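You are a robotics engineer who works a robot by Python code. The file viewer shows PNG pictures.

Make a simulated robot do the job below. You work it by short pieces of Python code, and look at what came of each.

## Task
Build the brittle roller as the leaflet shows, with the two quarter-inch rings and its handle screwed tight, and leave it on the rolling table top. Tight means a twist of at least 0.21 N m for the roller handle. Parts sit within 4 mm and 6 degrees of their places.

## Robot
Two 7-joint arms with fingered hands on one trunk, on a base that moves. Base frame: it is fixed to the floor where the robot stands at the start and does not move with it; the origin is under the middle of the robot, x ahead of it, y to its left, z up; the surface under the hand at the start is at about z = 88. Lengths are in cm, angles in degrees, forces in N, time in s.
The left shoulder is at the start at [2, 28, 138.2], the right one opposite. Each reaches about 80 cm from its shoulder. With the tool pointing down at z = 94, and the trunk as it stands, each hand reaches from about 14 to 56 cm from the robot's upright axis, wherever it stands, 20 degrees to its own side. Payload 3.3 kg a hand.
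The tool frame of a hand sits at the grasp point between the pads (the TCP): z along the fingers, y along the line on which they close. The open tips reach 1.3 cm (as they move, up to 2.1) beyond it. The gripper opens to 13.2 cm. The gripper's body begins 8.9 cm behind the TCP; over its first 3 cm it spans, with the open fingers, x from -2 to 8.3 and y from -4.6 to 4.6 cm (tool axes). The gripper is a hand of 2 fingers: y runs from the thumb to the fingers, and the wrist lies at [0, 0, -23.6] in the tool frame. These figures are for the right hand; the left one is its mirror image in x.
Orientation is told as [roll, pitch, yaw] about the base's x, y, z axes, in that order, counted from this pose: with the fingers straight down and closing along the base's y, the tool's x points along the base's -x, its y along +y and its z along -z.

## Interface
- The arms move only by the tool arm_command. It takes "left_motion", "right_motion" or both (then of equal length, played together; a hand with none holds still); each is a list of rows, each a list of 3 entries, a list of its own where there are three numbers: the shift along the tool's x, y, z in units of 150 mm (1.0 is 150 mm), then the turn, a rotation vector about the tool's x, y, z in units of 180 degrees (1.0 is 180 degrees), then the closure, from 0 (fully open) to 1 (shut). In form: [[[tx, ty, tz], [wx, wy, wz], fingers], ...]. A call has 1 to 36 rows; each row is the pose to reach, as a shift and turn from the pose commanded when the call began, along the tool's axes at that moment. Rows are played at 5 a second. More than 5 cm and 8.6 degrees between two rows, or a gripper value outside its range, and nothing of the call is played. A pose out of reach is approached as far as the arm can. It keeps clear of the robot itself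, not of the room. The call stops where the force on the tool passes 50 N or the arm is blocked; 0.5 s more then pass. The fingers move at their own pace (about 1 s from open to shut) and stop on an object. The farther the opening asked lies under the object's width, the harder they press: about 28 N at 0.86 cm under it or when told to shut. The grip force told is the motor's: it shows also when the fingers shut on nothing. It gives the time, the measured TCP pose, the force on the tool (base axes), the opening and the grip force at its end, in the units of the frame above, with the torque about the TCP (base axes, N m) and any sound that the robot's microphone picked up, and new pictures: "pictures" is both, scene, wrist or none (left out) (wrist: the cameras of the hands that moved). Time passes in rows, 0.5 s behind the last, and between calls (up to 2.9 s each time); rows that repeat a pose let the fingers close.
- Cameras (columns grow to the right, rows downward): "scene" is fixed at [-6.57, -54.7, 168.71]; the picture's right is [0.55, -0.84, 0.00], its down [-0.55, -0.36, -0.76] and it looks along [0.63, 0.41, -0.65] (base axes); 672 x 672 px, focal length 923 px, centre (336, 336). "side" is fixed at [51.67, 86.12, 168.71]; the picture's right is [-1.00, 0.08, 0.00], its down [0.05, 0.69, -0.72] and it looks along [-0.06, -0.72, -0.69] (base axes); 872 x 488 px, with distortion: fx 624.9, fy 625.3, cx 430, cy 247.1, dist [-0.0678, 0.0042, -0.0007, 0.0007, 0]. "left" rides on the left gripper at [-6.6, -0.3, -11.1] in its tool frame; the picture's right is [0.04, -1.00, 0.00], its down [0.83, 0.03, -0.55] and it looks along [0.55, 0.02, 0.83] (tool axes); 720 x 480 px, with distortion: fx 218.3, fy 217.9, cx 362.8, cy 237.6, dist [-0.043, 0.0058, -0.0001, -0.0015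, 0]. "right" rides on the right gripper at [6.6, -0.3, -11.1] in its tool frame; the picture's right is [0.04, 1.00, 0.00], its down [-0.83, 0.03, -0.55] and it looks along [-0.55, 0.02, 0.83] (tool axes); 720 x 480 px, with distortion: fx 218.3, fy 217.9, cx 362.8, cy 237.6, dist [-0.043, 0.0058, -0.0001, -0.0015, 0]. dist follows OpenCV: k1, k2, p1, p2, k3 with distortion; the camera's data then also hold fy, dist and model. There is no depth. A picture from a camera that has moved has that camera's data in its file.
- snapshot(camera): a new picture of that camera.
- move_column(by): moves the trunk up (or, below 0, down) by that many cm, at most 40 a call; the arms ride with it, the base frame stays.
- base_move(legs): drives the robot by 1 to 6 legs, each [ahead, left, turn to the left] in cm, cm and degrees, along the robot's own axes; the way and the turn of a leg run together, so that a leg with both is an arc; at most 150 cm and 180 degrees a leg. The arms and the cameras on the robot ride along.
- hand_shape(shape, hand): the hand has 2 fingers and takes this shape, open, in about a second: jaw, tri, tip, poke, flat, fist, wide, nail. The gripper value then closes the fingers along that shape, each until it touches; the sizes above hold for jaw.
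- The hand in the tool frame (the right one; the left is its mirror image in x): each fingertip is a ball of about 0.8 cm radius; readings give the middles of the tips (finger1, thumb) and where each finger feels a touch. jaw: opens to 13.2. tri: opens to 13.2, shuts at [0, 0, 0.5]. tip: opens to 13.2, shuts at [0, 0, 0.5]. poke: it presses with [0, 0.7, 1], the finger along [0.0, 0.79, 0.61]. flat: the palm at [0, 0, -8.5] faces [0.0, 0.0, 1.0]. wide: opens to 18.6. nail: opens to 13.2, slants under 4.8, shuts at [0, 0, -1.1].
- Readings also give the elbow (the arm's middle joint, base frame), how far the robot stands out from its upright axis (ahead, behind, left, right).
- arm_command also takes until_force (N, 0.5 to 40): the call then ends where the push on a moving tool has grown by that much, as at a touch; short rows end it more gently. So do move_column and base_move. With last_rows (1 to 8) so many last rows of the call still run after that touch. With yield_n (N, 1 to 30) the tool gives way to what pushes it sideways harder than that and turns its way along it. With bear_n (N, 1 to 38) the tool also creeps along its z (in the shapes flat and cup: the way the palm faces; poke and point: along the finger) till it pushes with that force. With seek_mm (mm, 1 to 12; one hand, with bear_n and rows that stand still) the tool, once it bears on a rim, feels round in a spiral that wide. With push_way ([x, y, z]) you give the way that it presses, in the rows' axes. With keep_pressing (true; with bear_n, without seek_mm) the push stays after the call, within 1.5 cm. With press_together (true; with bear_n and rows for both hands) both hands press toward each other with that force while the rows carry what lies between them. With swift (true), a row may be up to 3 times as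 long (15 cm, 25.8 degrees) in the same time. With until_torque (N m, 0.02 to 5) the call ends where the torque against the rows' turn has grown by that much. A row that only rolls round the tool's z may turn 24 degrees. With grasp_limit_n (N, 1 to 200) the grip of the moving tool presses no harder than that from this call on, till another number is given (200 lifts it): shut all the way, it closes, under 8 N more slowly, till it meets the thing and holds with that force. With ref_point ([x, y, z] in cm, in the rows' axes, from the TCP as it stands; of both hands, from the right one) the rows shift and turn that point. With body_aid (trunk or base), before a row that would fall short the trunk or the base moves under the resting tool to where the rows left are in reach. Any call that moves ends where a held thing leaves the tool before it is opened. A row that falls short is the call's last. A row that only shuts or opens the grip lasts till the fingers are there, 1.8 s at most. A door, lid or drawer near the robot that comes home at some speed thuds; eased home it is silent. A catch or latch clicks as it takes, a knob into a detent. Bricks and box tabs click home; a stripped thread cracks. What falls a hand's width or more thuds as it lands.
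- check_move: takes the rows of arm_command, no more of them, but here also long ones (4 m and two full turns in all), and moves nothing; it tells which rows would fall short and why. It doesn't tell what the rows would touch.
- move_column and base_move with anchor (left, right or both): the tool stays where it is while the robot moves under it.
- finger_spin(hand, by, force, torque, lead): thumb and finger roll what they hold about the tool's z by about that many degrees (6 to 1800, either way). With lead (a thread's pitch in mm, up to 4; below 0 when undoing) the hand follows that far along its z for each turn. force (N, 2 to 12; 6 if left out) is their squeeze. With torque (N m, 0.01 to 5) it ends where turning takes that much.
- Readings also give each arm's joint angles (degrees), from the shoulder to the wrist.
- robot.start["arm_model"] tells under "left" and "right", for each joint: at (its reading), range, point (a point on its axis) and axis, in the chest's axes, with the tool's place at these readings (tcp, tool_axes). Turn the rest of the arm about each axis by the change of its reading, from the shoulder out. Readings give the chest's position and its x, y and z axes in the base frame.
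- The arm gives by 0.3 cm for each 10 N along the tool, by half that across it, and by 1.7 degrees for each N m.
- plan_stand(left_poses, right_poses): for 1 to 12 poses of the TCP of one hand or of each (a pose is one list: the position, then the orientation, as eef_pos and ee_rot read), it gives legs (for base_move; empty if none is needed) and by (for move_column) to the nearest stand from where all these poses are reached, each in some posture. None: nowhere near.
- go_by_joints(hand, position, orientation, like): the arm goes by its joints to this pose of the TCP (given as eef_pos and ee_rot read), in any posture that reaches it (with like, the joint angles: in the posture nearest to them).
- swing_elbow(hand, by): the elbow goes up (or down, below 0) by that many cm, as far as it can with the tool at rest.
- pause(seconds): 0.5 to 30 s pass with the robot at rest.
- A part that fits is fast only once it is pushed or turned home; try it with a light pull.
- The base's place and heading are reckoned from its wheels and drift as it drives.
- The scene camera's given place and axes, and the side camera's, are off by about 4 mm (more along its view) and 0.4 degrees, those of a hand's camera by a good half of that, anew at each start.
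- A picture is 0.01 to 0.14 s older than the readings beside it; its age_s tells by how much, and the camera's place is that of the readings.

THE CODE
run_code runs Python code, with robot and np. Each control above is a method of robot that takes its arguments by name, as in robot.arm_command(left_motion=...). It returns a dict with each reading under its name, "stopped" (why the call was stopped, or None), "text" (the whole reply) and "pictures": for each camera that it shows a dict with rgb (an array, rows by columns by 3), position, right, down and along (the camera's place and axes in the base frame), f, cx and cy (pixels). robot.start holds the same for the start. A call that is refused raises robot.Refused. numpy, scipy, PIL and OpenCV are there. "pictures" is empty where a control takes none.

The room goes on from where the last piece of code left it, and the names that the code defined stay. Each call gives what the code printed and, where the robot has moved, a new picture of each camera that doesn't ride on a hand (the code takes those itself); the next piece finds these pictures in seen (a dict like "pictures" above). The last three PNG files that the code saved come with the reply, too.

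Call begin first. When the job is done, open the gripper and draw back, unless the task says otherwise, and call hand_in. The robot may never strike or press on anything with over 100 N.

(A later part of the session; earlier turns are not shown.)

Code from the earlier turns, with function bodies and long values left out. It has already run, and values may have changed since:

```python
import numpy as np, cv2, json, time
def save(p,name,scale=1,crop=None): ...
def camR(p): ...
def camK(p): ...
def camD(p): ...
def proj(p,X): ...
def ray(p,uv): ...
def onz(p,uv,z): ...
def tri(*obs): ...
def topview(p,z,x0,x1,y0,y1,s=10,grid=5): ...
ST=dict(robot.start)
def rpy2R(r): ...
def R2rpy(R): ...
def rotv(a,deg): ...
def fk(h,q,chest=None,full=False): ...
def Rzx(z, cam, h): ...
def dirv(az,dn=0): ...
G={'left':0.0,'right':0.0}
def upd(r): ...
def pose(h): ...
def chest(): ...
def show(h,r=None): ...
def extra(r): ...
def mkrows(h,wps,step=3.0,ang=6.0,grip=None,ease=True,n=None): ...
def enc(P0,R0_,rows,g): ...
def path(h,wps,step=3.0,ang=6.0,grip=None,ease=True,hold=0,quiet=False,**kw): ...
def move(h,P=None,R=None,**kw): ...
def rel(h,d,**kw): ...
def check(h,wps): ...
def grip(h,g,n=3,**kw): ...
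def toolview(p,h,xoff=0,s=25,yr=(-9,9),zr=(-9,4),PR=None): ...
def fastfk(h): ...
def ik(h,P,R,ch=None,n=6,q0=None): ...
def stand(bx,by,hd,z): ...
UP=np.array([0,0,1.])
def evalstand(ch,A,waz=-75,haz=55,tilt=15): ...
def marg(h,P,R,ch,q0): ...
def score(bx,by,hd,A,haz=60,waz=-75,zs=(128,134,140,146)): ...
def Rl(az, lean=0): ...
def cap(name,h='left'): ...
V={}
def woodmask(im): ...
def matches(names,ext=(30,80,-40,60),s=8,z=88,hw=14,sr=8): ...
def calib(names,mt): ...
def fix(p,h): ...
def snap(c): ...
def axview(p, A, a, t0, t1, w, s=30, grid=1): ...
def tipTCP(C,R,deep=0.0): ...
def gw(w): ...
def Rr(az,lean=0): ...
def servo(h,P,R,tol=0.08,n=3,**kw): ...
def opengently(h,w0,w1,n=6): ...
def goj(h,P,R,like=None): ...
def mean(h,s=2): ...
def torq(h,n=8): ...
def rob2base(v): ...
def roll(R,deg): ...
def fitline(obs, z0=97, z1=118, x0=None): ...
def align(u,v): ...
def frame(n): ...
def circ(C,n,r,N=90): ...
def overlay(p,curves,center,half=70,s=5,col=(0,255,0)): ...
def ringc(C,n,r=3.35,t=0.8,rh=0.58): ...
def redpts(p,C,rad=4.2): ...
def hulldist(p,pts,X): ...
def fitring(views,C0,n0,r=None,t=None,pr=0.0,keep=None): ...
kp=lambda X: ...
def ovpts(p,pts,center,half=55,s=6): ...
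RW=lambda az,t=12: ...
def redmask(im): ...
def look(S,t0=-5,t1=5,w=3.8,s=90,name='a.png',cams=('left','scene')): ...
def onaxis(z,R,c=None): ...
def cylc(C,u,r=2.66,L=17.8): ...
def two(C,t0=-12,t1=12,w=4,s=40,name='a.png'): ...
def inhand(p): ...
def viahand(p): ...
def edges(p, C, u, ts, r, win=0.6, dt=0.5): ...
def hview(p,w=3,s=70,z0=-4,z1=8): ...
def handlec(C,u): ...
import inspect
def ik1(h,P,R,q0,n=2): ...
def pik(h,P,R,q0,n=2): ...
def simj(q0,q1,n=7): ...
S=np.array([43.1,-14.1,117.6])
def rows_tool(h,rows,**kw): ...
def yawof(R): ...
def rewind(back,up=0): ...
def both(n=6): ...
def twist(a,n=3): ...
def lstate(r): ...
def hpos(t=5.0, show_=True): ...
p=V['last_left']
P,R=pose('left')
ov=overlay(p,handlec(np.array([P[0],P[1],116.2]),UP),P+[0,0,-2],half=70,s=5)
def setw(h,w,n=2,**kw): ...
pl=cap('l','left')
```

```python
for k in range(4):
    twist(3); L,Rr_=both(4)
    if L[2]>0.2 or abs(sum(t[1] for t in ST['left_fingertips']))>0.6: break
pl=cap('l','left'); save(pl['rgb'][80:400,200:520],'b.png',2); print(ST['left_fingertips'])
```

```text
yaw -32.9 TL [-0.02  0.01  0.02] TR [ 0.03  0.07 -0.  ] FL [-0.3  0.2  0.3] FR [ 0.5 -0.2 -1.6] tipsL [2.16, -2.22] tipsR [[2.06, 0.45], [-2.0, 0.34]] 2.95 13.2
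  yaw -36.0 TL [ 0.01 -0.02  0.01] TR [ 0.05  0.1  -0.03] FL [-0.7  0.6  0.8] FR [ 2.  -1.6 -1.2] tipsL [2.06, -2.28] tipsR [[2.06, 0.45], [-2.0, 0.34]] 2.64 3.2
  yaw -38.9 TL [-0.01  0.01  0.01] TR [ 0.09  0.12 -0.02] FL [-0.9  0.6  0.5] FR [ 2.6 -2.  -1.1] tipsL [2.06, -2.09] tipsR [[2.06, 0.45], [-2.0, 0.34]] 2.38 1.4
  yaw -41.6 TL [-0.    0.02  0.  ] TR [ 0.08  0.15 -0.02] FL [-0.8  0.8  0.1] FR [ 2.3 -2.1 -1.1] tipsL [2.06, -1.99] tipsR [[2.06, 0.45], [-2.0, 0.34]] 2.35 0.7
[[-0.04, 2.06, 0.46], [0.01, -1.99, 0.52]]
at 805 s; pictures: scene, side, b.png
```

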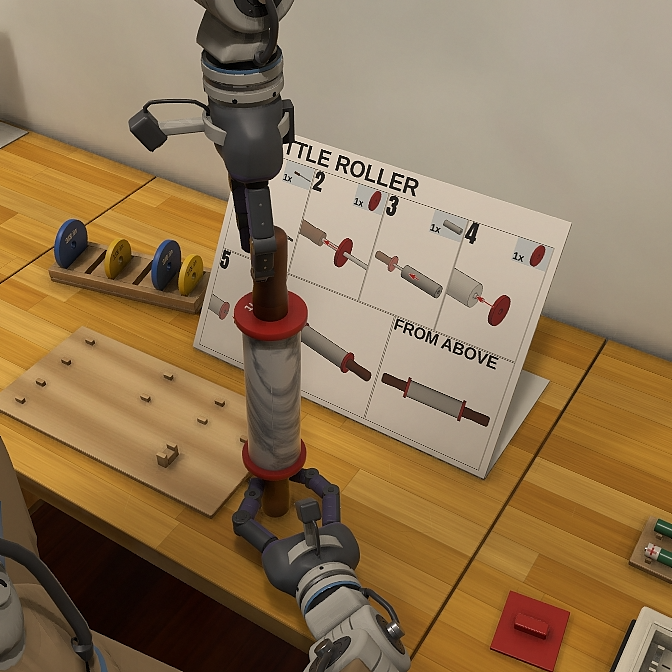

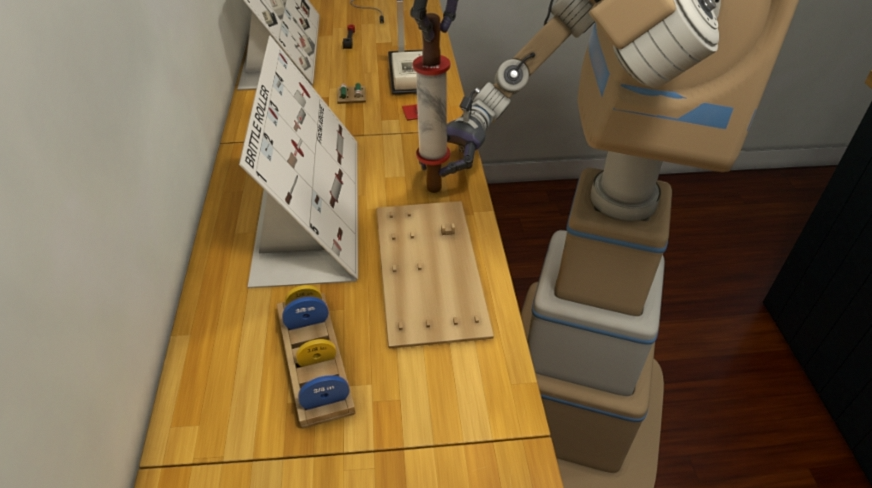

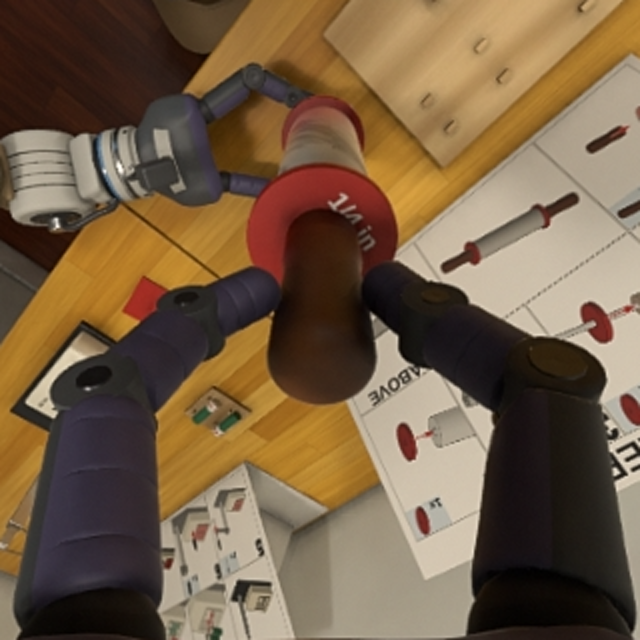

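```python
opengently('left',2.6,7.0,7)
both(3); print([k for k in ST.keys()])
r=upd(robot.pause(seconds=1)); print(r['text'])
look(S,-3,9,3.8,55,'a.png',cams=('left','scene','side'))
```

```text
| left joints allow a turn about the tool's z of: [270.0, -110.0]
left pos [42.93, -13.95, 122.72] rot [-0.2, -0.2, 138.3] F [0.0, -0.3, -0.3] T [0.0, -0.01, 0.01] w 6.88 gf 0.1 q [132.1, -7.6, -116.0, 83.4, -62.9, 44.9, 72.9] el [37.51, 7.72, 156.03] 
  yaw -41.7 TL [ 0.   -0.    0.01] TR [-0.01  0.01  0.03] FL [ 0.1  0.3 -0.1] FR [-0.2 -0.1 -1.7] tipsL [4.2, -4.24] tipsR [[2.06, 0.45], [-1.94, 0.44]] 6.89 0.1
['stopped', 'text', 'time_s', 'left_eef_pos', 'left_ee_rot', 'left_contact_force', 'left_ft_torque', 'left_grip_width', 'left_grasp_force', 'left_shape', 'left_fingertips', 'left_joint angles', 'left_elbow', 'right_eef_pos', 'right_ee_rot', 'right_contact_force', 'right_ft_torque', 'right_grip_width', 'right_grasp_force', 'right_shape', 'right_fingertips', 'right_joint angles', 'right_elbow', 'trunk travel left (down, up)', 'robot x, y, heading', 'stands out', 'chest position', 'chest axes', 'pictures', 'arm_model', "right joints allow a turn about the tool's z of", 'left_mean force', 'right_mean force', "left joints allow a turn about the tool's z of", 'left_touch', 'stopped in row 10 (left hand)', 'right_touch', 'left hand out of reach, approached as far as the arm can', 'stopped in row 15 (right hand)', 'stopped in row 13 (left hand)', 'stopped in row 16 (left hand)', 'stopped in row 19 (left hand)', 'stopped in row 31 (left hand)', 'stopped in row 9 (left hand)', 'stopped in row 30 (left hand)']
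time_s: 811.0
left_eef_pos: [42.93, -13.95, 122.72]
left_ee_rot: [-0.2, -0.2, 138.3]
left_contact_force: [-0.2, -0.2, 0.2]
left_mean force: [0.01, -0.02, -0.22]
left_ft_torque: [-0.02, -0.05, -0.04]
left_grip_width: 6.89
left_grasp_force: 0.0
left_shape: jaw
left_fingertips: [[0.0, 4.2, 0.66], [0.01, -4.24, 0.44]]
left_joint angles: [132.1, -7.6, -116.0, 83.5, -62.9, 44.9, 72.9]
left_elbow: [37.51, 7.72, 156.03]
right_eef_pos: [42.76, -14.58, 93.09]
right_ee_rot: [-1.2, 82.9, -126.6]
right_contact_force: [-0.2, 0.2, -1.5]
right_mean force: [0.28, -0.23, -1.94]
right_ft_torque: [-0.01, 0.03, 0.01]
right_grip_width: 2.7
right_grasp_force: 28.1
right_shape: jaw
right_fingertips: [[-0.04, 2.06, 0.45], [-0.02, -1.94, 0.44]]
right_touch: [[0.02, 1.56, 0.56], [-0.02, -1.47, 0.41]]
right_joint angles: [30.8, 18.1, -78.5, 57.8, -5.1, 37.3, 120.2]
right_elbow: [10.0, -41.64, 113.47]
trunk travel left (down, up): [-66.0, 10.1]
robot x, y, heading: [7.43, -3.21, -22.3]
stands out: [42.3, 29.2, 33.7, 41.6]
chest position: [7.82, -3.46, 137.74]
chest axes: [[0.9245, -0.3811, -0.0051], [0.3811, 0.9245, 0.0008], [0.0044, -0.0027, 1.0]]
left b [ 0.71  0.71 -0.  ] u0 209.0
scene b [-0.63  0.77  0.  ] u0 209.0
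side b [ 1.   -0.09  0.  ] u0 209.0
at 811 s; pictures: scene, side, a.png
```

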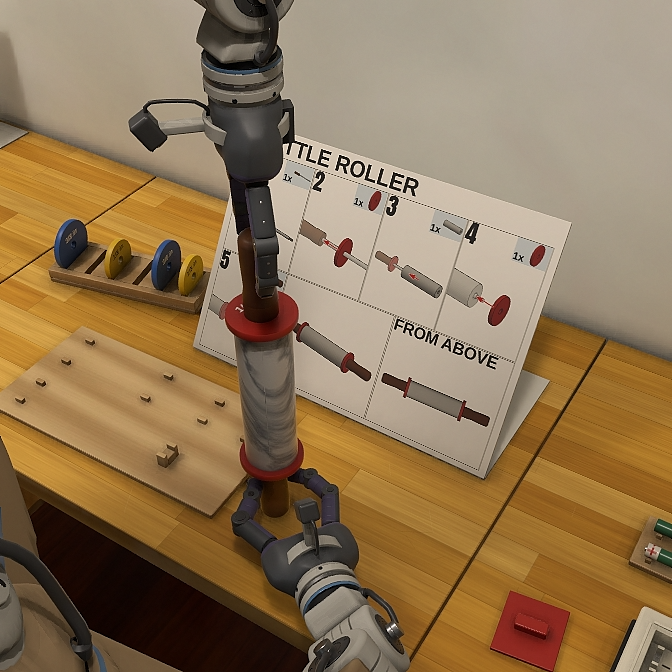

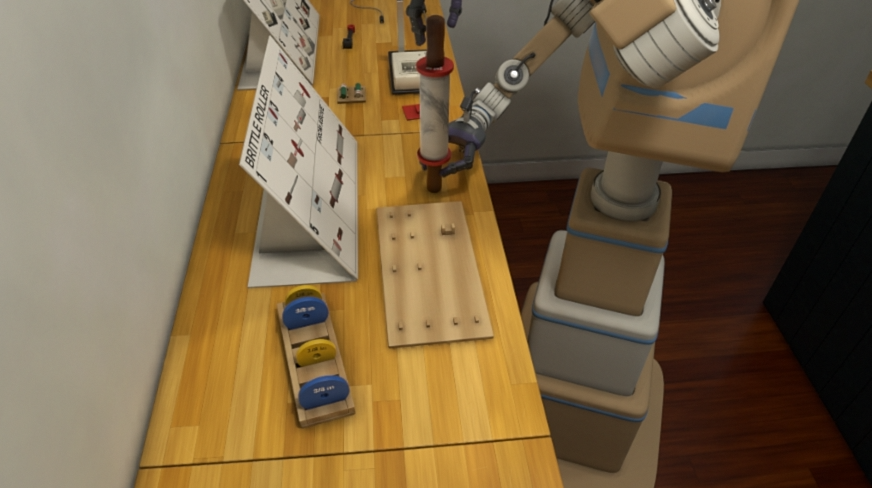

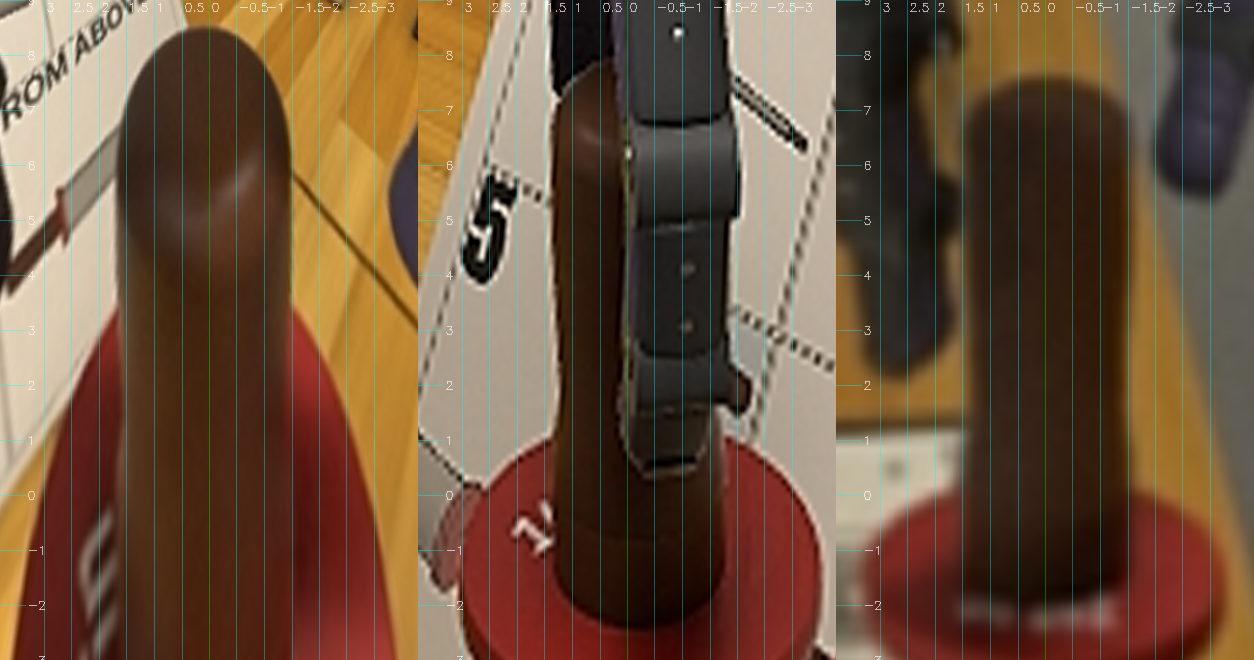

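```python
Hc=np.array([43.08,-14.02])
for z in (120.6,118.0):
    move('left',np.array([Hc[0],Hc[1],z]),Rl(150,0),step=0.8,ang=4)
    setw('left',3.6)
    setw('left',2.6,grasp_limit_n=6)
    pl=cap('l%d'%z,'left')
    setw('left',5.0)
save(np.hstack([V['l120']['rgb'][80:400,200:520],V['l118']['rgb'][80:400,200:520]]),'b.png',2)
```

```text
| left joints allow a turn about the tool's z of: [170.0, -90.0]
left pos [43.08, -14.03, 120.6] rot [-0.1, 0.1, 149.8] F [0.8, 0.7, -1.2] T [-0.01, 0.0, 0.0] w 6.89 gf 0.0 q [127.9, -6.6, -113.8, 84.8, -64.8, 39.5, 84.7] el [39.16, 7.52, 154.13] 
   t 813.5 w 3.48 gf 0.0 tips [[0.05, 2.6, 0.58], [0.0, -2.55, 0.46]] touch None F [-0.3, -0.9, 0.4] T [0.02, -0.01, 0.05]
   t 814.0 w 3.53 gf 0.1 tips [[0.05, 2.6, 0.58], [0.02, -2.64, 0.51]] touch None F [-0.9, -0.7, 1.2] T [0.0, 0.0, 0.0]
   t 815.7 w 2.99 gf 5.6 tips [[0.01, 2.31, 0.48], [0.03, -2.34, 0.52]] touch None F [0.0, 0.4, -0.5] T [0.0, -0.01, 0.06]
   t 816.2 w 2.93 gf 5.2 tips [[0.01, 2.31, 0.48], [0.03, -2.34, 0.52]] touch None F [-0.5, -0.8, 0.4] T [0.01, 0.02, -0.01]
   t 817.4 w 5.0 gf 0.1 tips [[0.0, 3.26, 0.51], [0.04, -3.26, 0.54]] touch None F [0.1, 0.7, 0.2] T [-0.03, -0.02, 0.01]
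   t 817.9 w 5.0 gf 0.0 tips [[0.0, 3.26, 0.51], [0.04, -3.26, 0.54]] touch None F [0.2, -0.2, 1.2] T [0.01, 0.02, -0.01]
   | left joints allow a turn about the tool's z of: [140.0, -90.0]
left pos [43.03, -13.93, 117.93] rot [-0.1, 0.1, 149.8] F [-0.5, 0.4, -1.1] T [0.0, 0.01, -0.01] w 5.0 gf 0.1 q [125.1, -6.6, -115.5, 86.6, -62.0, 36.1, 86.8] el [39.82, 7.46, 153.23] 
   t 820.3 w 3.36 gf 0.1 tips [[-0.06, 2.52, 0.55], [0.03, -2.57, 0.43]] touch None F [0.3, 0.3, 0.4] T [0.0, -0.01, -0.01]
   t 820.8 w 3.51 gf 0.1 tips [[0.01, 2.57, 0.48], [0.03, -2.57, 0.43]] touch None F [0.1, -0.5, -0.5] T [-0.01, 0.02, -0.03]
   t 822.1 w 3.14 gf 6.2 tips [[0.03, 2.38, 0.52], [0.0, -2.36, 0.43]] touch None F [-1.3, -0.1, 1.0] T [0.02, 0.02, 0.02]
   t 822.6 w 3.15 gf 6.0 tips [[0.03, 2.38, 0.52], [0.0, -2.36, 0.43]] touch None F [0.1, -0.3, -0.9] T [0.05, 0.0, -0.05]
   t 823.8 w 5.03 gf 0.1 tips [[-0.04, 3.28, 0.52], [0.06, -3.27, 0.46]] touch None F [0.2, 0.8, 1.2] T [-0.04, 0.02, -0.02]
   t 824.3 w 5.03 gf 0.1 tips [[-0.04, 3.28, 0.52], [0.06, -3.27, 0.46]] touch None F [-0.2, 0.3, 0.0] T [-0.02, -0.05, -0.02]
at 824 s; pictures: scene, side, b.png
```

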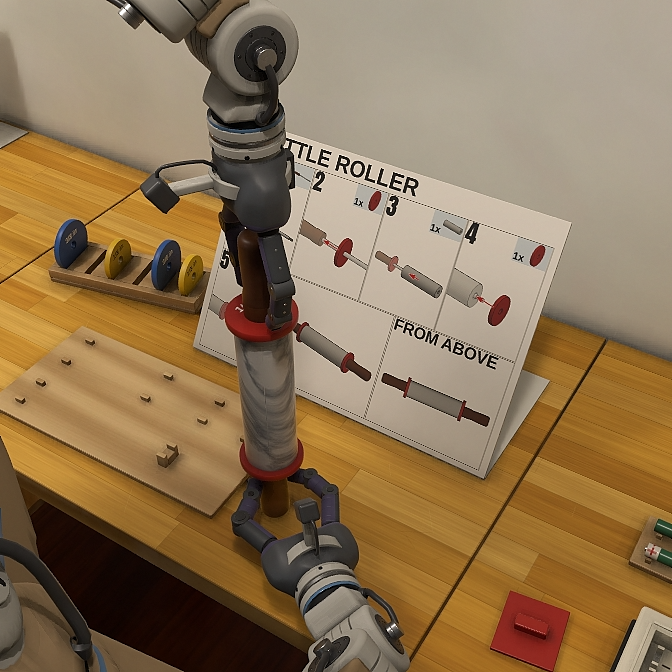

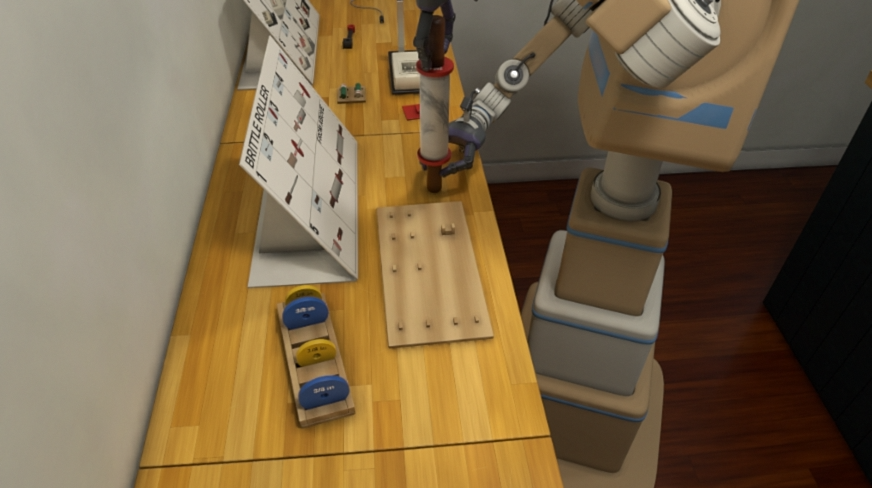

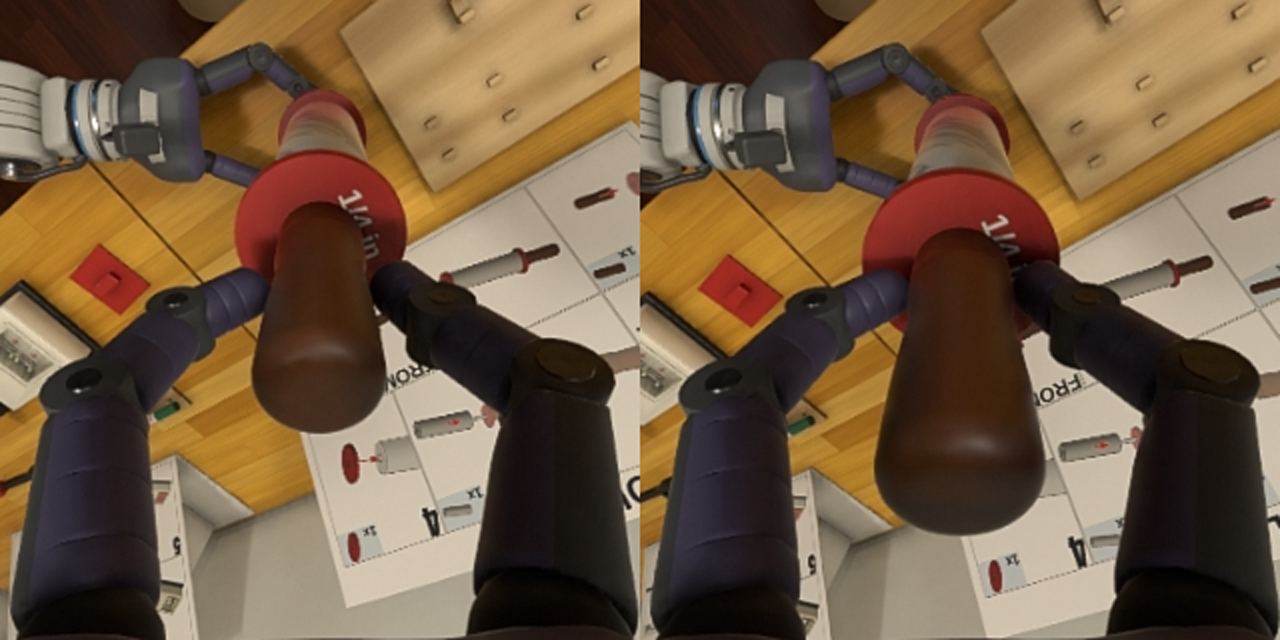

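```python
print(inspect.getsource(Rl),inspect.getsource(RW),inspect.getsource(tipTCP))
for lean in (20,-20):
    R=Rl(150,lean); print(lean,R.T@UP)
    pik('left',[43.08,-14.02,116.3],R,ST['left_joint angles'],1)
```

```text
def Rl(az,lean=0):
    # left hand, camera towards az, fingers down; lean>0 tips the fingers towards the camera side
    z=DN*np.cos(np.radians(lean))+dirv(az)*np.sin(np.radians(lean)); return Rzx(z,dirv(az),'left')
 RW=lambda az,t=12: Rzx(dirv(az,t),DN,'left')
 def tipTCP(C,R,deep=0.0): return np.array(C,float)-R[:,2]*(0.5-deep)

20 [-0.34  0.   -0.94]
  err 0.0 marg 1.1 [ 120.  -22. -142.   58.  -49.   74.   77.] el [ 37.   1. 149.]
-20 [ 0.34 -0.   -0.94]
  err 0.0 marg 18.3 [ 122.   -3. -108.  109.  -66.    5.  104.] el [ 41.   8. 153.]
at 824 s; pictures: none, as the robot has not moved
```

```python
setw('left',9.5,3)
Rt=Rl(150,-22); Cr=np.array([Hc[0],Hc[1],115.85])
move('left',tipTCP(Cr+[0,0,3],Rt),Rt,step=1,ang=4)
r=move('left',tipTCP(Cr,Rt),Rt,step=0.5,ang=4,until_force=3)
setw('left',7.2,3)
pl=cap('l1','left')
setw('left',6.1,grasp_limit_n=6)
pl=cap('l2','left')
save(np.hstack([V['l1']['rgb'][100:460,180:540],V['l2']['rgb'][100:460,180:540]]),'b.png',2)
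```

```text
t 825.9 w 9.26 gf 0.1 tips [[-0.08, 5.5, 0.45], [-0.06, -5.53, 0.51]] touch None F [0.4, -0.6, 0.5] T [-0.01, -0.01, 0.01]
   t 826.5 w 9.26 gf 0.1 tips [[-0.08, 5.5, 0.45], [-0.06, -5.53, 0.51]] touch None F [0.4, 0.9, -0.1] T [0.02, -0.04, 0.02]
   | left joints allow a turn about the tool's z of: [290.0, -70.0]
left pos [42.96, -14.06, 119.31] rot [0.1, 21.8, 150.1] F [0.7, -0.7, 0.5] T [0.01, -0.01, 0.07] w 9.26 gf 0.0 q [130.1, -2.8, -108.4, 111.1, -62.9, 9.2, 106.7] el [38.84, 9.39, 156.07] 
   | left joints allow a turn about the tool's z of: [230.0, -70.0]
left pos [42.9, -14.02, 116.35] rot [0.3, 21.9, 150.1] F [0.3, -0.1, 0.4] T [-0.02, 0.0, -0.02] w 9.26 gf 0.0 q [126.9, -4.4, -111.6, 112.7, -60.8, 3.9, 108.7] el [39.63, 8.56, 154.36] 
   t 832.1 w 7.15 gf 0.0 tips [[-0.02, 4.39, 0.52], [0.04, -4.35, 0.51]] touch None F [1.2, 0.4, -0.2] T [-0.04, 0.0, 0.0]
   t 832.6 w 7.12 gf 0.0 tips [[-0.02, 4.39, 0.52], [0.04, -4.35, 0.51]] touch None F [-0.2, -1.0, 0.3] T [0.01, 0.01, 0.02]
   t 833.9 w 6.54 gf 5.9 tips [[-0.02, 4.1, 0.46], [-0.02, -4.12, 0.4]] touch None F [0.6, 0.9, 1.2] T [0.06, -0.03, 0.03]
   t 834.4 w 6.48 gf 5.7 tips [[-0.02, 4.1, 0.46], [-0.01, -3.96, 0.43]] touch None F [-0.5, -0.6, -0.3] T [0.02, 0.0, 0.09]
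at 834 s; pictures: scene, side, b.png
```

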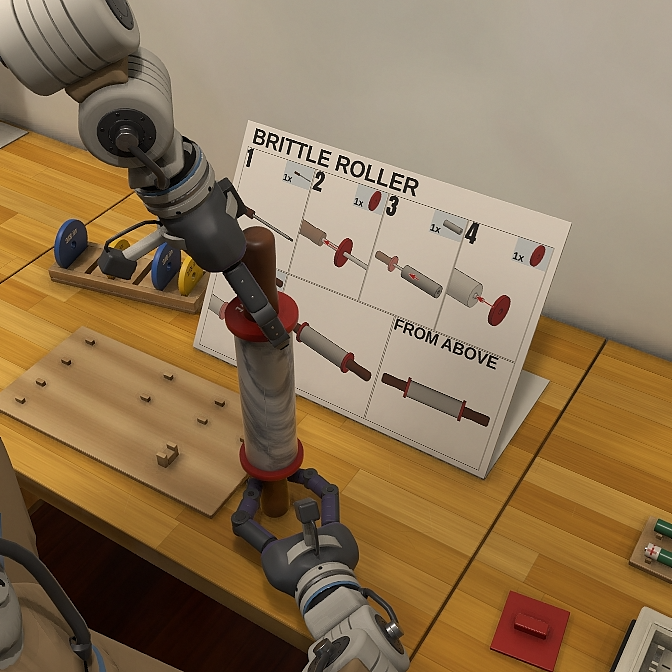

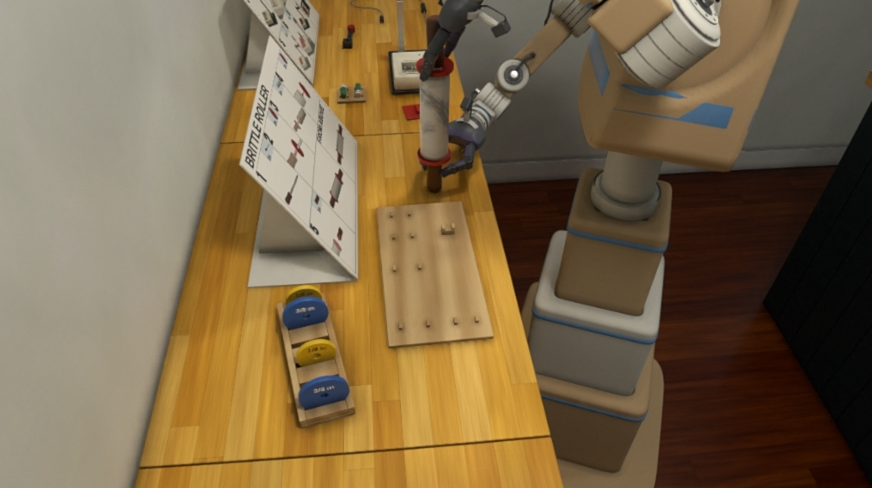

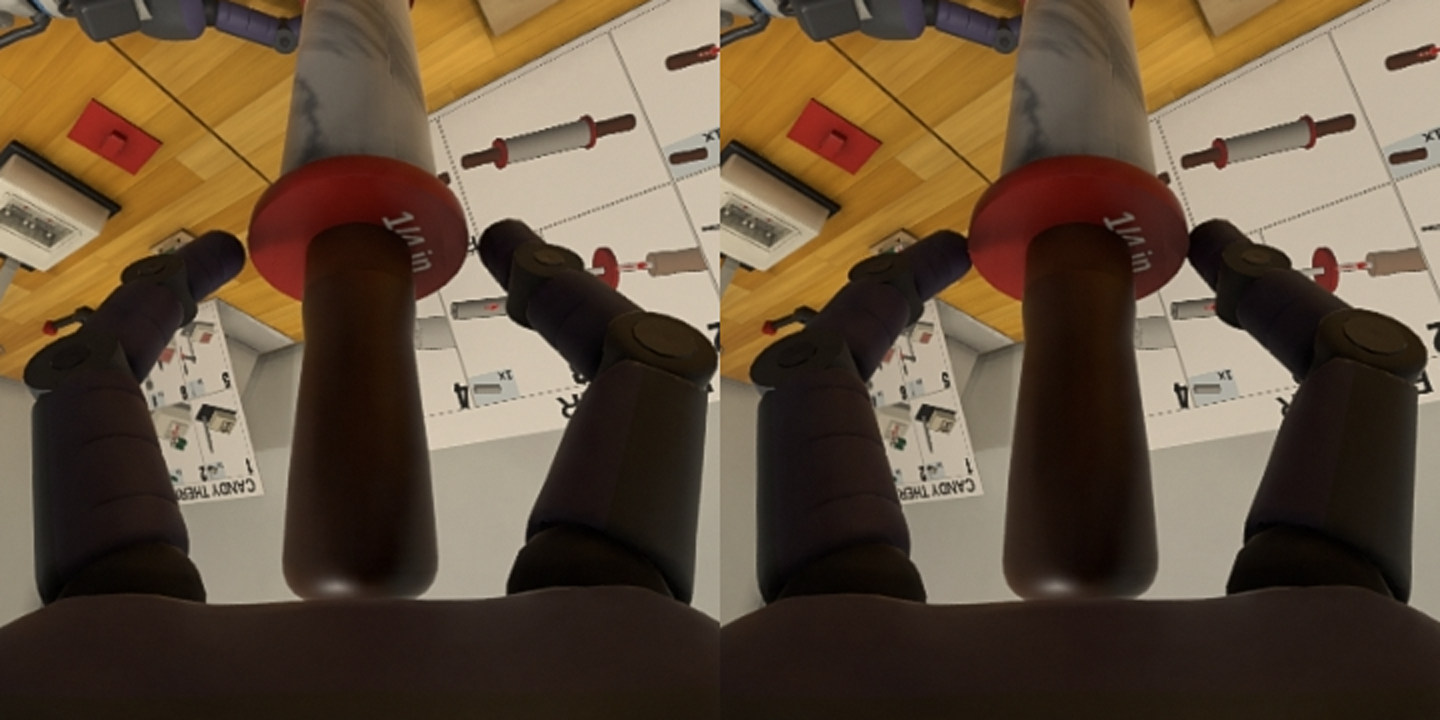

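```python
mean('left',2)
for k in range(2):
    rel('left',[0,0,0.12],step=0.06,ease=False,quiet=True); F,T=mean('left',2); print(pose('left')[0],ST['left_fingertips'])
for k in range(3):
    rel('left',[0,0,-0.12],step=0.06,ease=False,quiet=True); F,T=mean('left',2); print(pose('left')[0],ST['left_fingertips'])
r=upd(robot.pause(seconds=0.5)); lstate(r)
```

```text
mean F [-0.03  0.04  0.02] T [ 0.03 -0.02  0.07] w 6.45 gf 5.8
mean F [-0.17 -0.14 -0.94] T [0.01 0.02 0.06] w 6.44 gf 6.2
[ 42.92 -13.92 116.47] [[0.07, 4.1, 0.62], [-0.01, -3.96, 0.43]]
mean F [0.22 0.02 0.14] T [ 0.   -0.01  0.1 ] w 6.4 gf 6.0
[ 42.95 -13.9  116.71] [[0.07, 4.1, 0.62], [-0.01, -3.96, 0.43]]
mean F [ 0.19 -0.14  2.73] T [-0.01 -0.01  0.12] w 6.41 gf 5.9
[ 42.92 -13.87 116.66] [[-0.06, 4.09, 0.54], [-0.01, -3.96, 0.43]]
mean F [ 0.09 -0.15  1.83] T [-0.04  0.    0.03] w 6.41 gf 6.2
[ 42.96 -13.83 116.49] [[0.03, 4.05, 0.6], [-0.01, -3.96, 0.43]]
mean F [0.22 0.32 1.37] T [-0.03 -0.02  0.07] w 6.42 gf 6.0
[ 42.89 -13.97 116.39] [[0.0, 4.11, 0.58], [-0.01, -3.96, 0.43]]
   t 851.1 w 6.42 gf 5.8 tips [[0.0, 4.11, 0.58], [-0.01, -3.96, 0.43]] touch None F [0.0, 0.0, -0.6] T [0.0, -0.02, 0.08]
at 851 s; pictures: scene, side
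```

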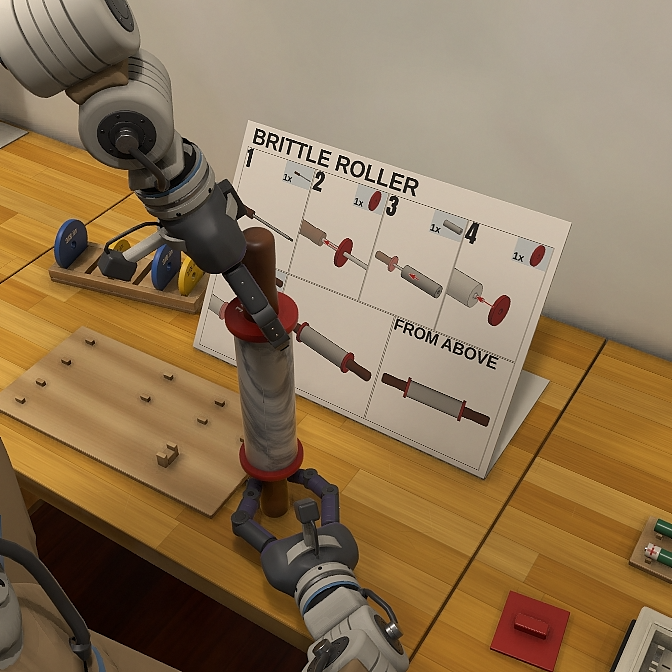

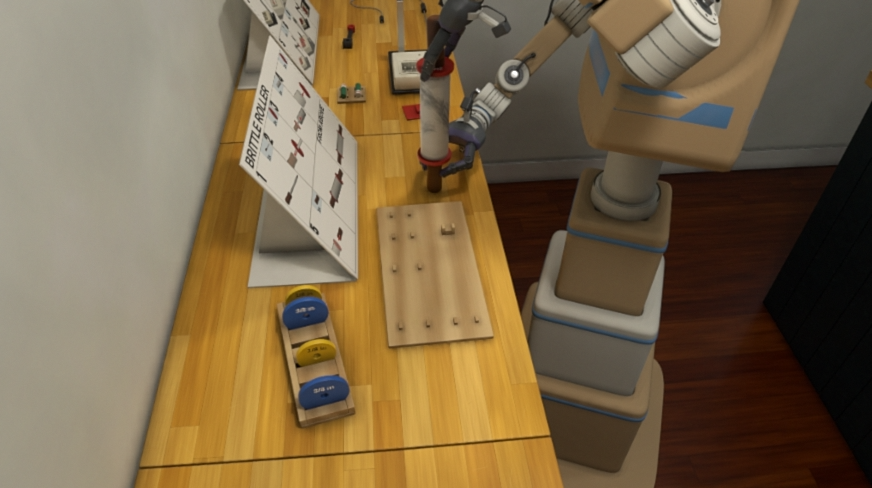

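```python
opengently('left',6.5,9.5,5)
P,R=pose('left')
path('left',[(P+[0,0,4],None),(P+[-2,1,10],None),(np.array([42,-8,129.]),Rl(150,0))],step=1.5,ang=4)
path('left',[(np.array([44,0,127.]),Rl(150,0))],step=2)
for sh in ('tip','jaw'):
    r=upd(robot.hand_shape(shape=sh,hand='left')); lstate(r); extra(r)
G['left']=0.0
r=upd(robot.arm_command(left_motion=[[[0,0,0],[0,0,0],1.0]]*3,grasp_limit_n=200)); lstate(r); lstate(upd(robot.pause(seconds=1)))
pl=cap('l1','left')
setw('left',6.0,3)
both(2)
save(pl['rgb'],'b.png',1.5)
```

```text
| left joints allow a turn about the tool's z of: [230.0, -70.0]
left pos [42.89, -13.97, 116.38] rot [0.1, 22.0, 150.3] F [0.0, 0.1, -0.4] T [-0.01, -0.01, -0.01] w 9.18 gf 0.0 q [126.7, -4.6, -111.6, 112.5, -61.0, 3.9, 108.9] el [39.75, 8.29, 154.23] 
   | left joints allow a turn about the tool's z of: [280.0, -90.0]
left pos [42.11, -7.92, 128.96] rot [0.1, -0.1, 150.0] F [0.0, 0.4, 0.6] T [-0.02, 0.01, -0.01] w 9.18 gf 0.0 q [139.9, 4.7, -108.9, 94.8, -71.1, 48.2, 82.4] el [37.68, 14.18, 159.66] 
   | left joints allow a turn about the tool's z of: [260.0, -90.0]
left pos [43.98, -0.19, 126.91] rot [0.1, -0.1, 150.1] F [0.0, 1.0, -0.3] T [-0.01, 0.01, -0.01] w 9.19 gf 0.0 q [140.4, 19.9, -111.2, 111.0, -70.2, 42.7, 82.3] el [39.72, 21.52, 159.19] 
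   t 860.9 w 13.03 gf 0.1 tips [[-0.04, 7.43, 0.5], [-0.13, -7.38, 0.45]] touch None F [-0.1, 0.0, 0.4] T [0.03, 0.01, 0.03]
   t 861.8 w 13.14 gf 0.1 tips [[-0.04, 7.43, 0.5], [-0.02, -7.44, 0.48]] touch None F [0.0, -0.6, 0.0] T [-0.03, -0.01, -0.01]
   t 867.7 w 1.87 gf 0.1 tips [[0.03, 0.23, 0.53], [0.01, -3.15, 0.53]] touch None F [-0.1, 0.3, 0.0] T [0.0, -0.03, 0.01]
   t 869.0 w 0.0 gf 0.0 tips [[0.0, 0.44, 0.61], [-0.05, -1.18, 0.53]] touch None F [1.0, 0.3, 0.6] T [-0.05, -0.03, -0.01]
   t 870.4 w 5.87 gf 0.0 tips [[-0.03, 3.66, 0.58], [-0.02, -3.8, 0.45]] touch None F [0.0, 0.2, 0.0] T [-0.01, 0.01, 0.02]
   t 870.9 w 5.87 gf 0.0 tips [[-0.03, 3.66, 0.58], [-0.02, -3.8, 0.45]] touch None F [0.7, 0.3, -0.7] T [0.0, 0.01, -0.03]
  yaw -29.9 TL [0.01 0.01 0.01] TR [-0.02  0.   -0.01] FL [ 0.1 -0.   0.1] FR [ 0.  -0.2 -1.6] tipsL [3.66, -3.8] tipsR [[2.14, 0.56], [-2.0, 0.43]] 5.87 0.2
at 872 s; pictures: scene, side, b.png
```

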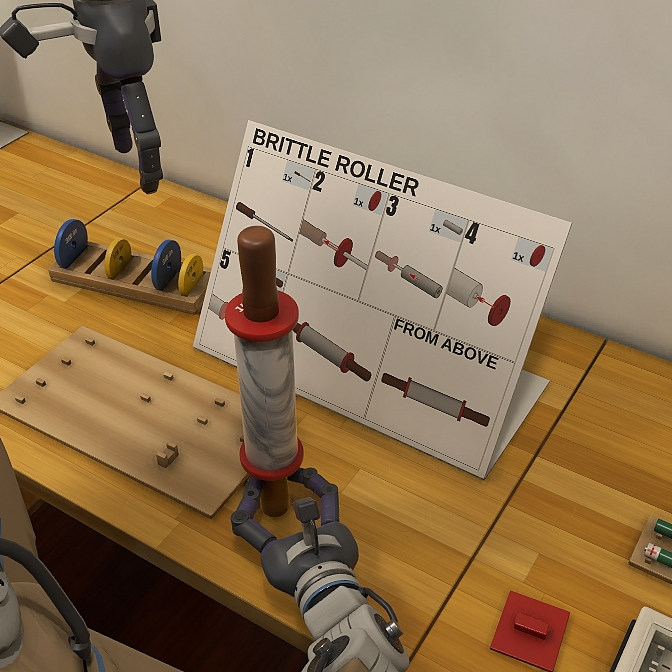

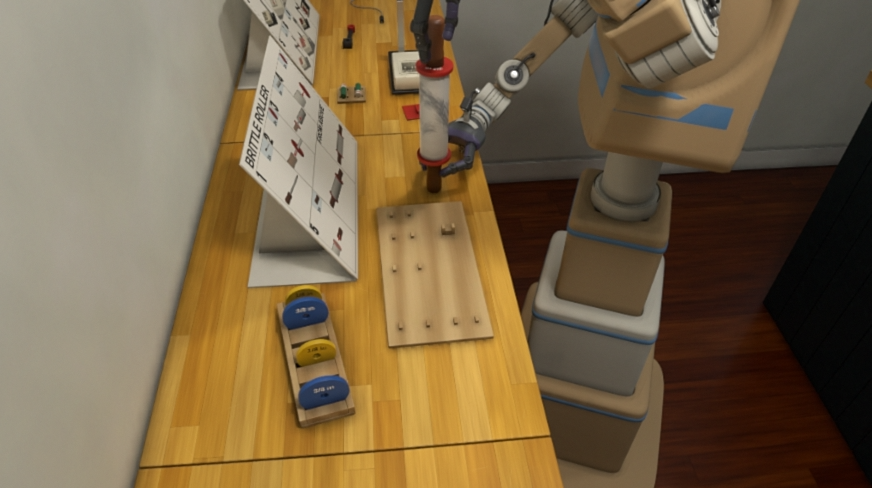

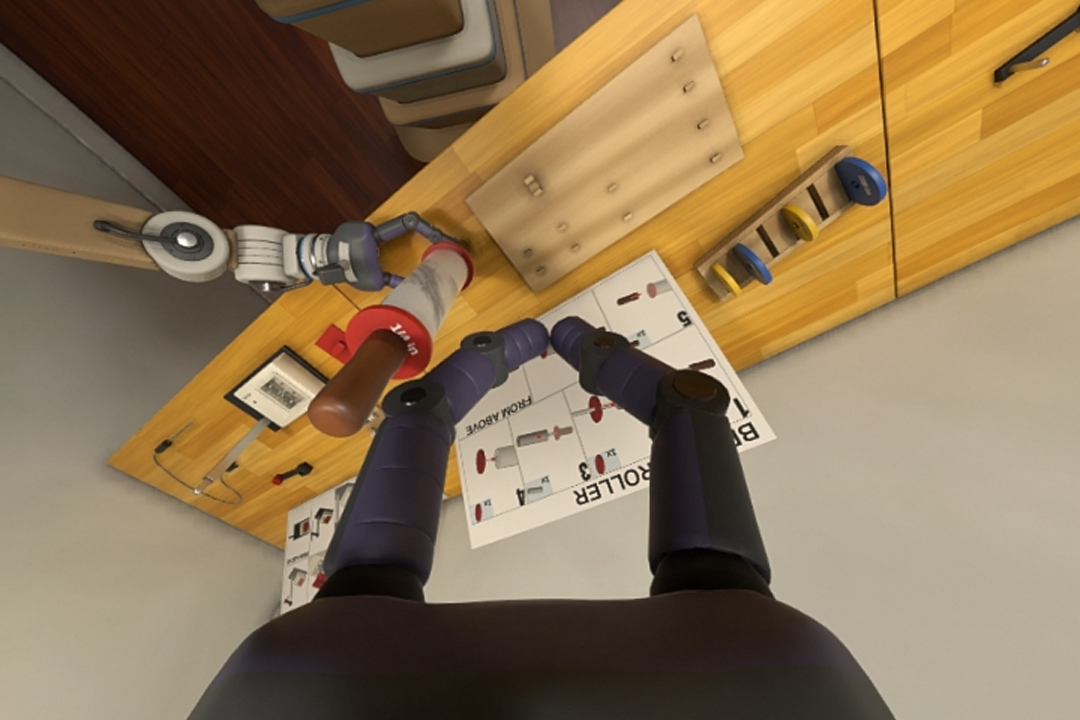

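```python
r=upd(robot.arm_command(left_motion=[[[0,0,0],[0,0,0],1.0]]*1,grasp_limit_n=200)); lstate(r); extra(r)
for k in range(8): lstate(upd(robot.pause(seconds=0.5)))
setw('left',6.0,1); setw('left',3.0,1); setw('left',1.0,1); setw('left',6.0,1)
```

```text
t 874.2 w 0.0 gf 28.1 tips [[-0.05, 0.9, 0.62], [-0.08, -0.61, 0.5]] touch None F [0.9, -0.4, 0.0] T [-0.02, -0.01, 0.02]
   | left joints allow a turn about the tool's z of: [260.0, -90.0]
   t 874.8 w 0.0 gf 28.1 tips [[-0.05, 0.9, 0.62], [-0.08, -0.61, 0.5]] touch None F [0.2, 0.0, -0.1] T [-0.04, -0.01, 0.02]
   t 875.3 w 0.0 gf 28.3 tips [[-0.05, 0.9, 0.62], [-0.08, -0.61, 0.5]] touch None F [-0.6, 0.2, 0.5] T [0.04, 0.01, 0.0]
   t 875.8 w 0.0 gf 27.8 tips [[-0.05, 1.08, 0.6], [-0.08, -0.61, 0.5]] touch None F [-0.1, 0.2, -0.9] T [0.01, -0.02, -0.03]
   t 876.3 w 0.0 gf 27.8 tips [[-0.05, 1.08, 0.6], [-0.08, -0.61, 0.5]] touch None F [-0.5, -0.7, 0.2] T [-0.02, -0.02, -0.01]
   t 876.8 w 0.0 gf 28.2 tips [[-0.05, 1.08, 0.6], [-0.08, -0.61, 0.5]] touch None F [0.2, -0.8, 0.1] T [0.02, -0.02, 0.0]
   t 877.3 w 0.0 gf 27.5 tips [[-0.05, 1.08, 0.6], [-0.08, -0.61, 0.5]] touch None F [-0.5, -0.4, -0.2] T [0.0, 0.01, 0.04]
   t 877.8 w 0.0 gf 28.0 tips [[-0.05, 1.08, 0.6], [-0.08, -0.61, 0.5]] touch None F [0.4, -0.9, 0.2] T [0.0, 0.0, 0.0]
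   t 878.3 w 0.0 gf 28.2 tips [[-0.05, 1.08, 0.6], [-0.08, -0.61, 0.5]] touch None F [0.0, -0.6, -0.1] T [0.01, -0.01, 0.01]
   t 879.5 w 6.01 gf 0.0 tips [[-0.03, 3.86, 0.59], [-0.04, -3.97, 0.51]] touch None F [0.7, -0.4, -0.2] T [-0.02, -0.01, -0.01]
   t 880.0 w 6.01 gf 0.1 tips [[-0.03, 3.86, 0.59], [-0.04, -3.97, 0.51]] touch None F [1.1, 0.1, -0.1] T [0.01, -0.01, -0.03]
   t 881.3 w 3.0 gf 0.0 tips [[0.01, 2.26, 0.48], [0.03, -2.3, 0.44]] touch None F [0.1, -0.2, 0.1] T [0.0, 0.04, -0.02]
   t 881.8 w 3.0 gf 0.0 tips [[0.01, 2.29, 0.53], [0.03, -2.3, 0.44]] touch None F [-0.1, 0.0, 0.2] T [0.01, 0.02, -0.01]
   t 883.0 w 0.9 gf 0.0 tips [[0.0, 1.25, 0.56], [0.0, -1.47, 0.5]] touch None F [0.4, 0.1, -0.4] T [0.02, -0.01, 0.02]
   t 883.5 w 0.85 gf 0.0 tips [[-0.05, 1.39, 0.51], [0.0, -1.47, 0.5]] touch None F [0.9, -0.3, 1.0] T [0.0, 0.02, -0.01]
   t 884.5 w 5.99 gf 0.0 tips [[0.08, 3.77, 0.48], [-0.05, -3.88, 0.33]] touch None F [0.5, 0.0, -0.8] T [-0.01, -0.01, 0.0]
   t 885.1 w 5.95 gf 0.1 tips [[0.08, 3.77, 0.48], [-0.05, -3.88, 0.33]] touch None F [0.6, -0.4, 0.9] T [0.0, 0.01, -0.01]
at 885 s; pictures: scene, side
```

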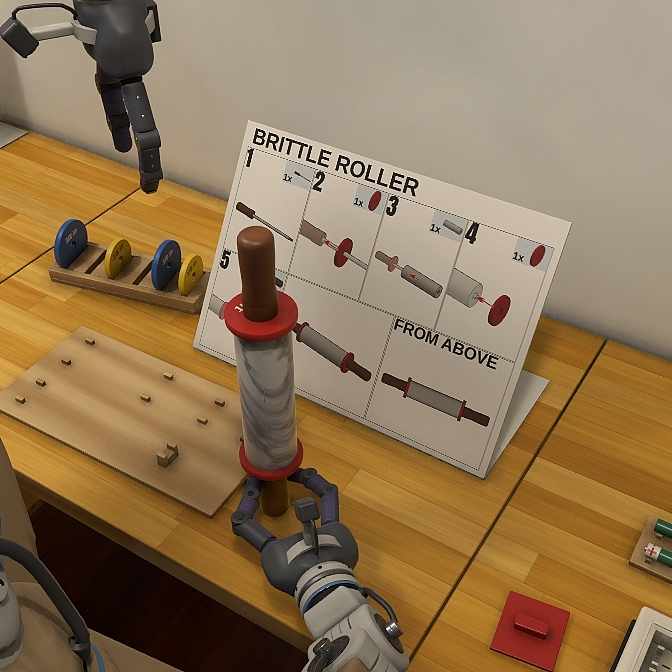

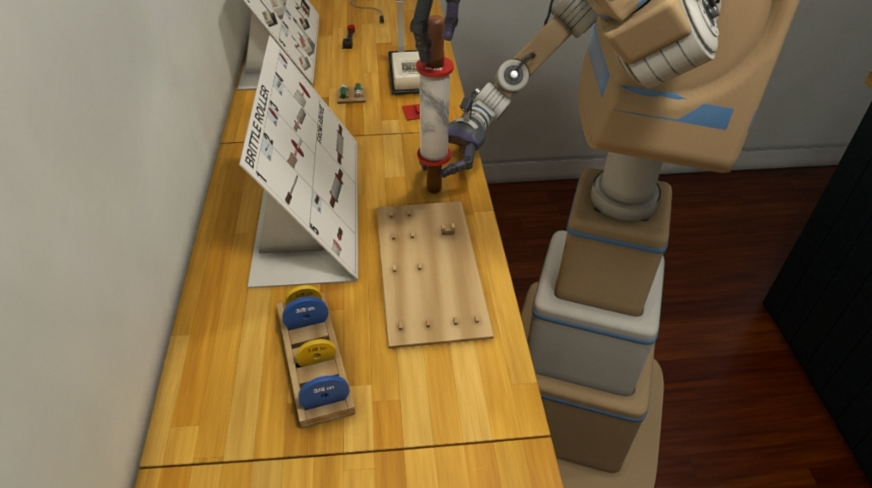

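```python
setw('left',7.0,1)
path('left',[(np.array([43.1,-14.05,128.]),Rl(150,0)),(np.array([43.1,-14.05,122.8]),Rl(150,0))],step=1.5)
upd(robot.pause(seconds=2))
p=cap('last_left','left'); P,R=pose('left')
ov=overlay(p,handlec(np.array([P[0],P[1],116.2]),UP),P+[0,0,-2],half=70,s=5); save(ov,'b.png')
setw('left',3.6,1)
setw('left',2.6,2,grasp_limit_n=9)
```

```text
t 885.6 w 6.96 gf 0.1 tips [[0.08, 4.35, 0.52], [0.02, -4.28, 0.45]] touch None F [-0.2, 0.3, 0.0] T [0.0, 0.03, 0.0]
   t 886.1 w 6.99 gf 0.1 tips [[0.08, 4.35, 0.52], [-0.01, -4.4, 0.34]] touch None F [0.7, -0.3, 0.4] T [0.03, -0.02, 0.01]
   | left joints allow a turn about the tool's z of: [280.0, -90.0]
left pos [42.96, -14.0, 122.72] rot [0.0, 0.0, 150.1] F [-0.5, -0.4, 0.5] T [-0.01, -0.02, 0.03] w 6.99 gf 0.1 q [130.9, -6.7, -114.0, 83.2, -65.6, 43.4, 83.2] el [38.61, 7.77, 155.64] 
   t 893.9 w 3.72 gf 0.1 tips [[-0.01, 2.44, 0.4], [-0.03, -2.53, 0.43]] touch None F [-0.4, -0.6, 0.0] T [-0.03, 0.01, -0.04]
   t 894.4 w 3.72 gf 0.0 tips [[-0.06, 2.64, 0.54], [0.01, -2.69, 0.34]] touch None F [-0.3, 1.0, 0.2] T [-0.02, 0.04, -0.02]
   t 895.8 w 2.94 gf 8.8 tips [[0.05, 2.34, 0.57], [-0.04, -2.24, 0.44]] touch None F [-0.3, 0.3, -0.1] T [-0.01, 0.04, -0.01]
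   t 896.3 w 2.95 gf 9.5 tips [[0.05, 2.34, 0.57], [-0.04, -2.24, 0.44]] touch None F [0.3, 0.4, 0.3] T [0.02, 0.02, 0.04]
at 896 s; pictures: scene, side, b.png
```

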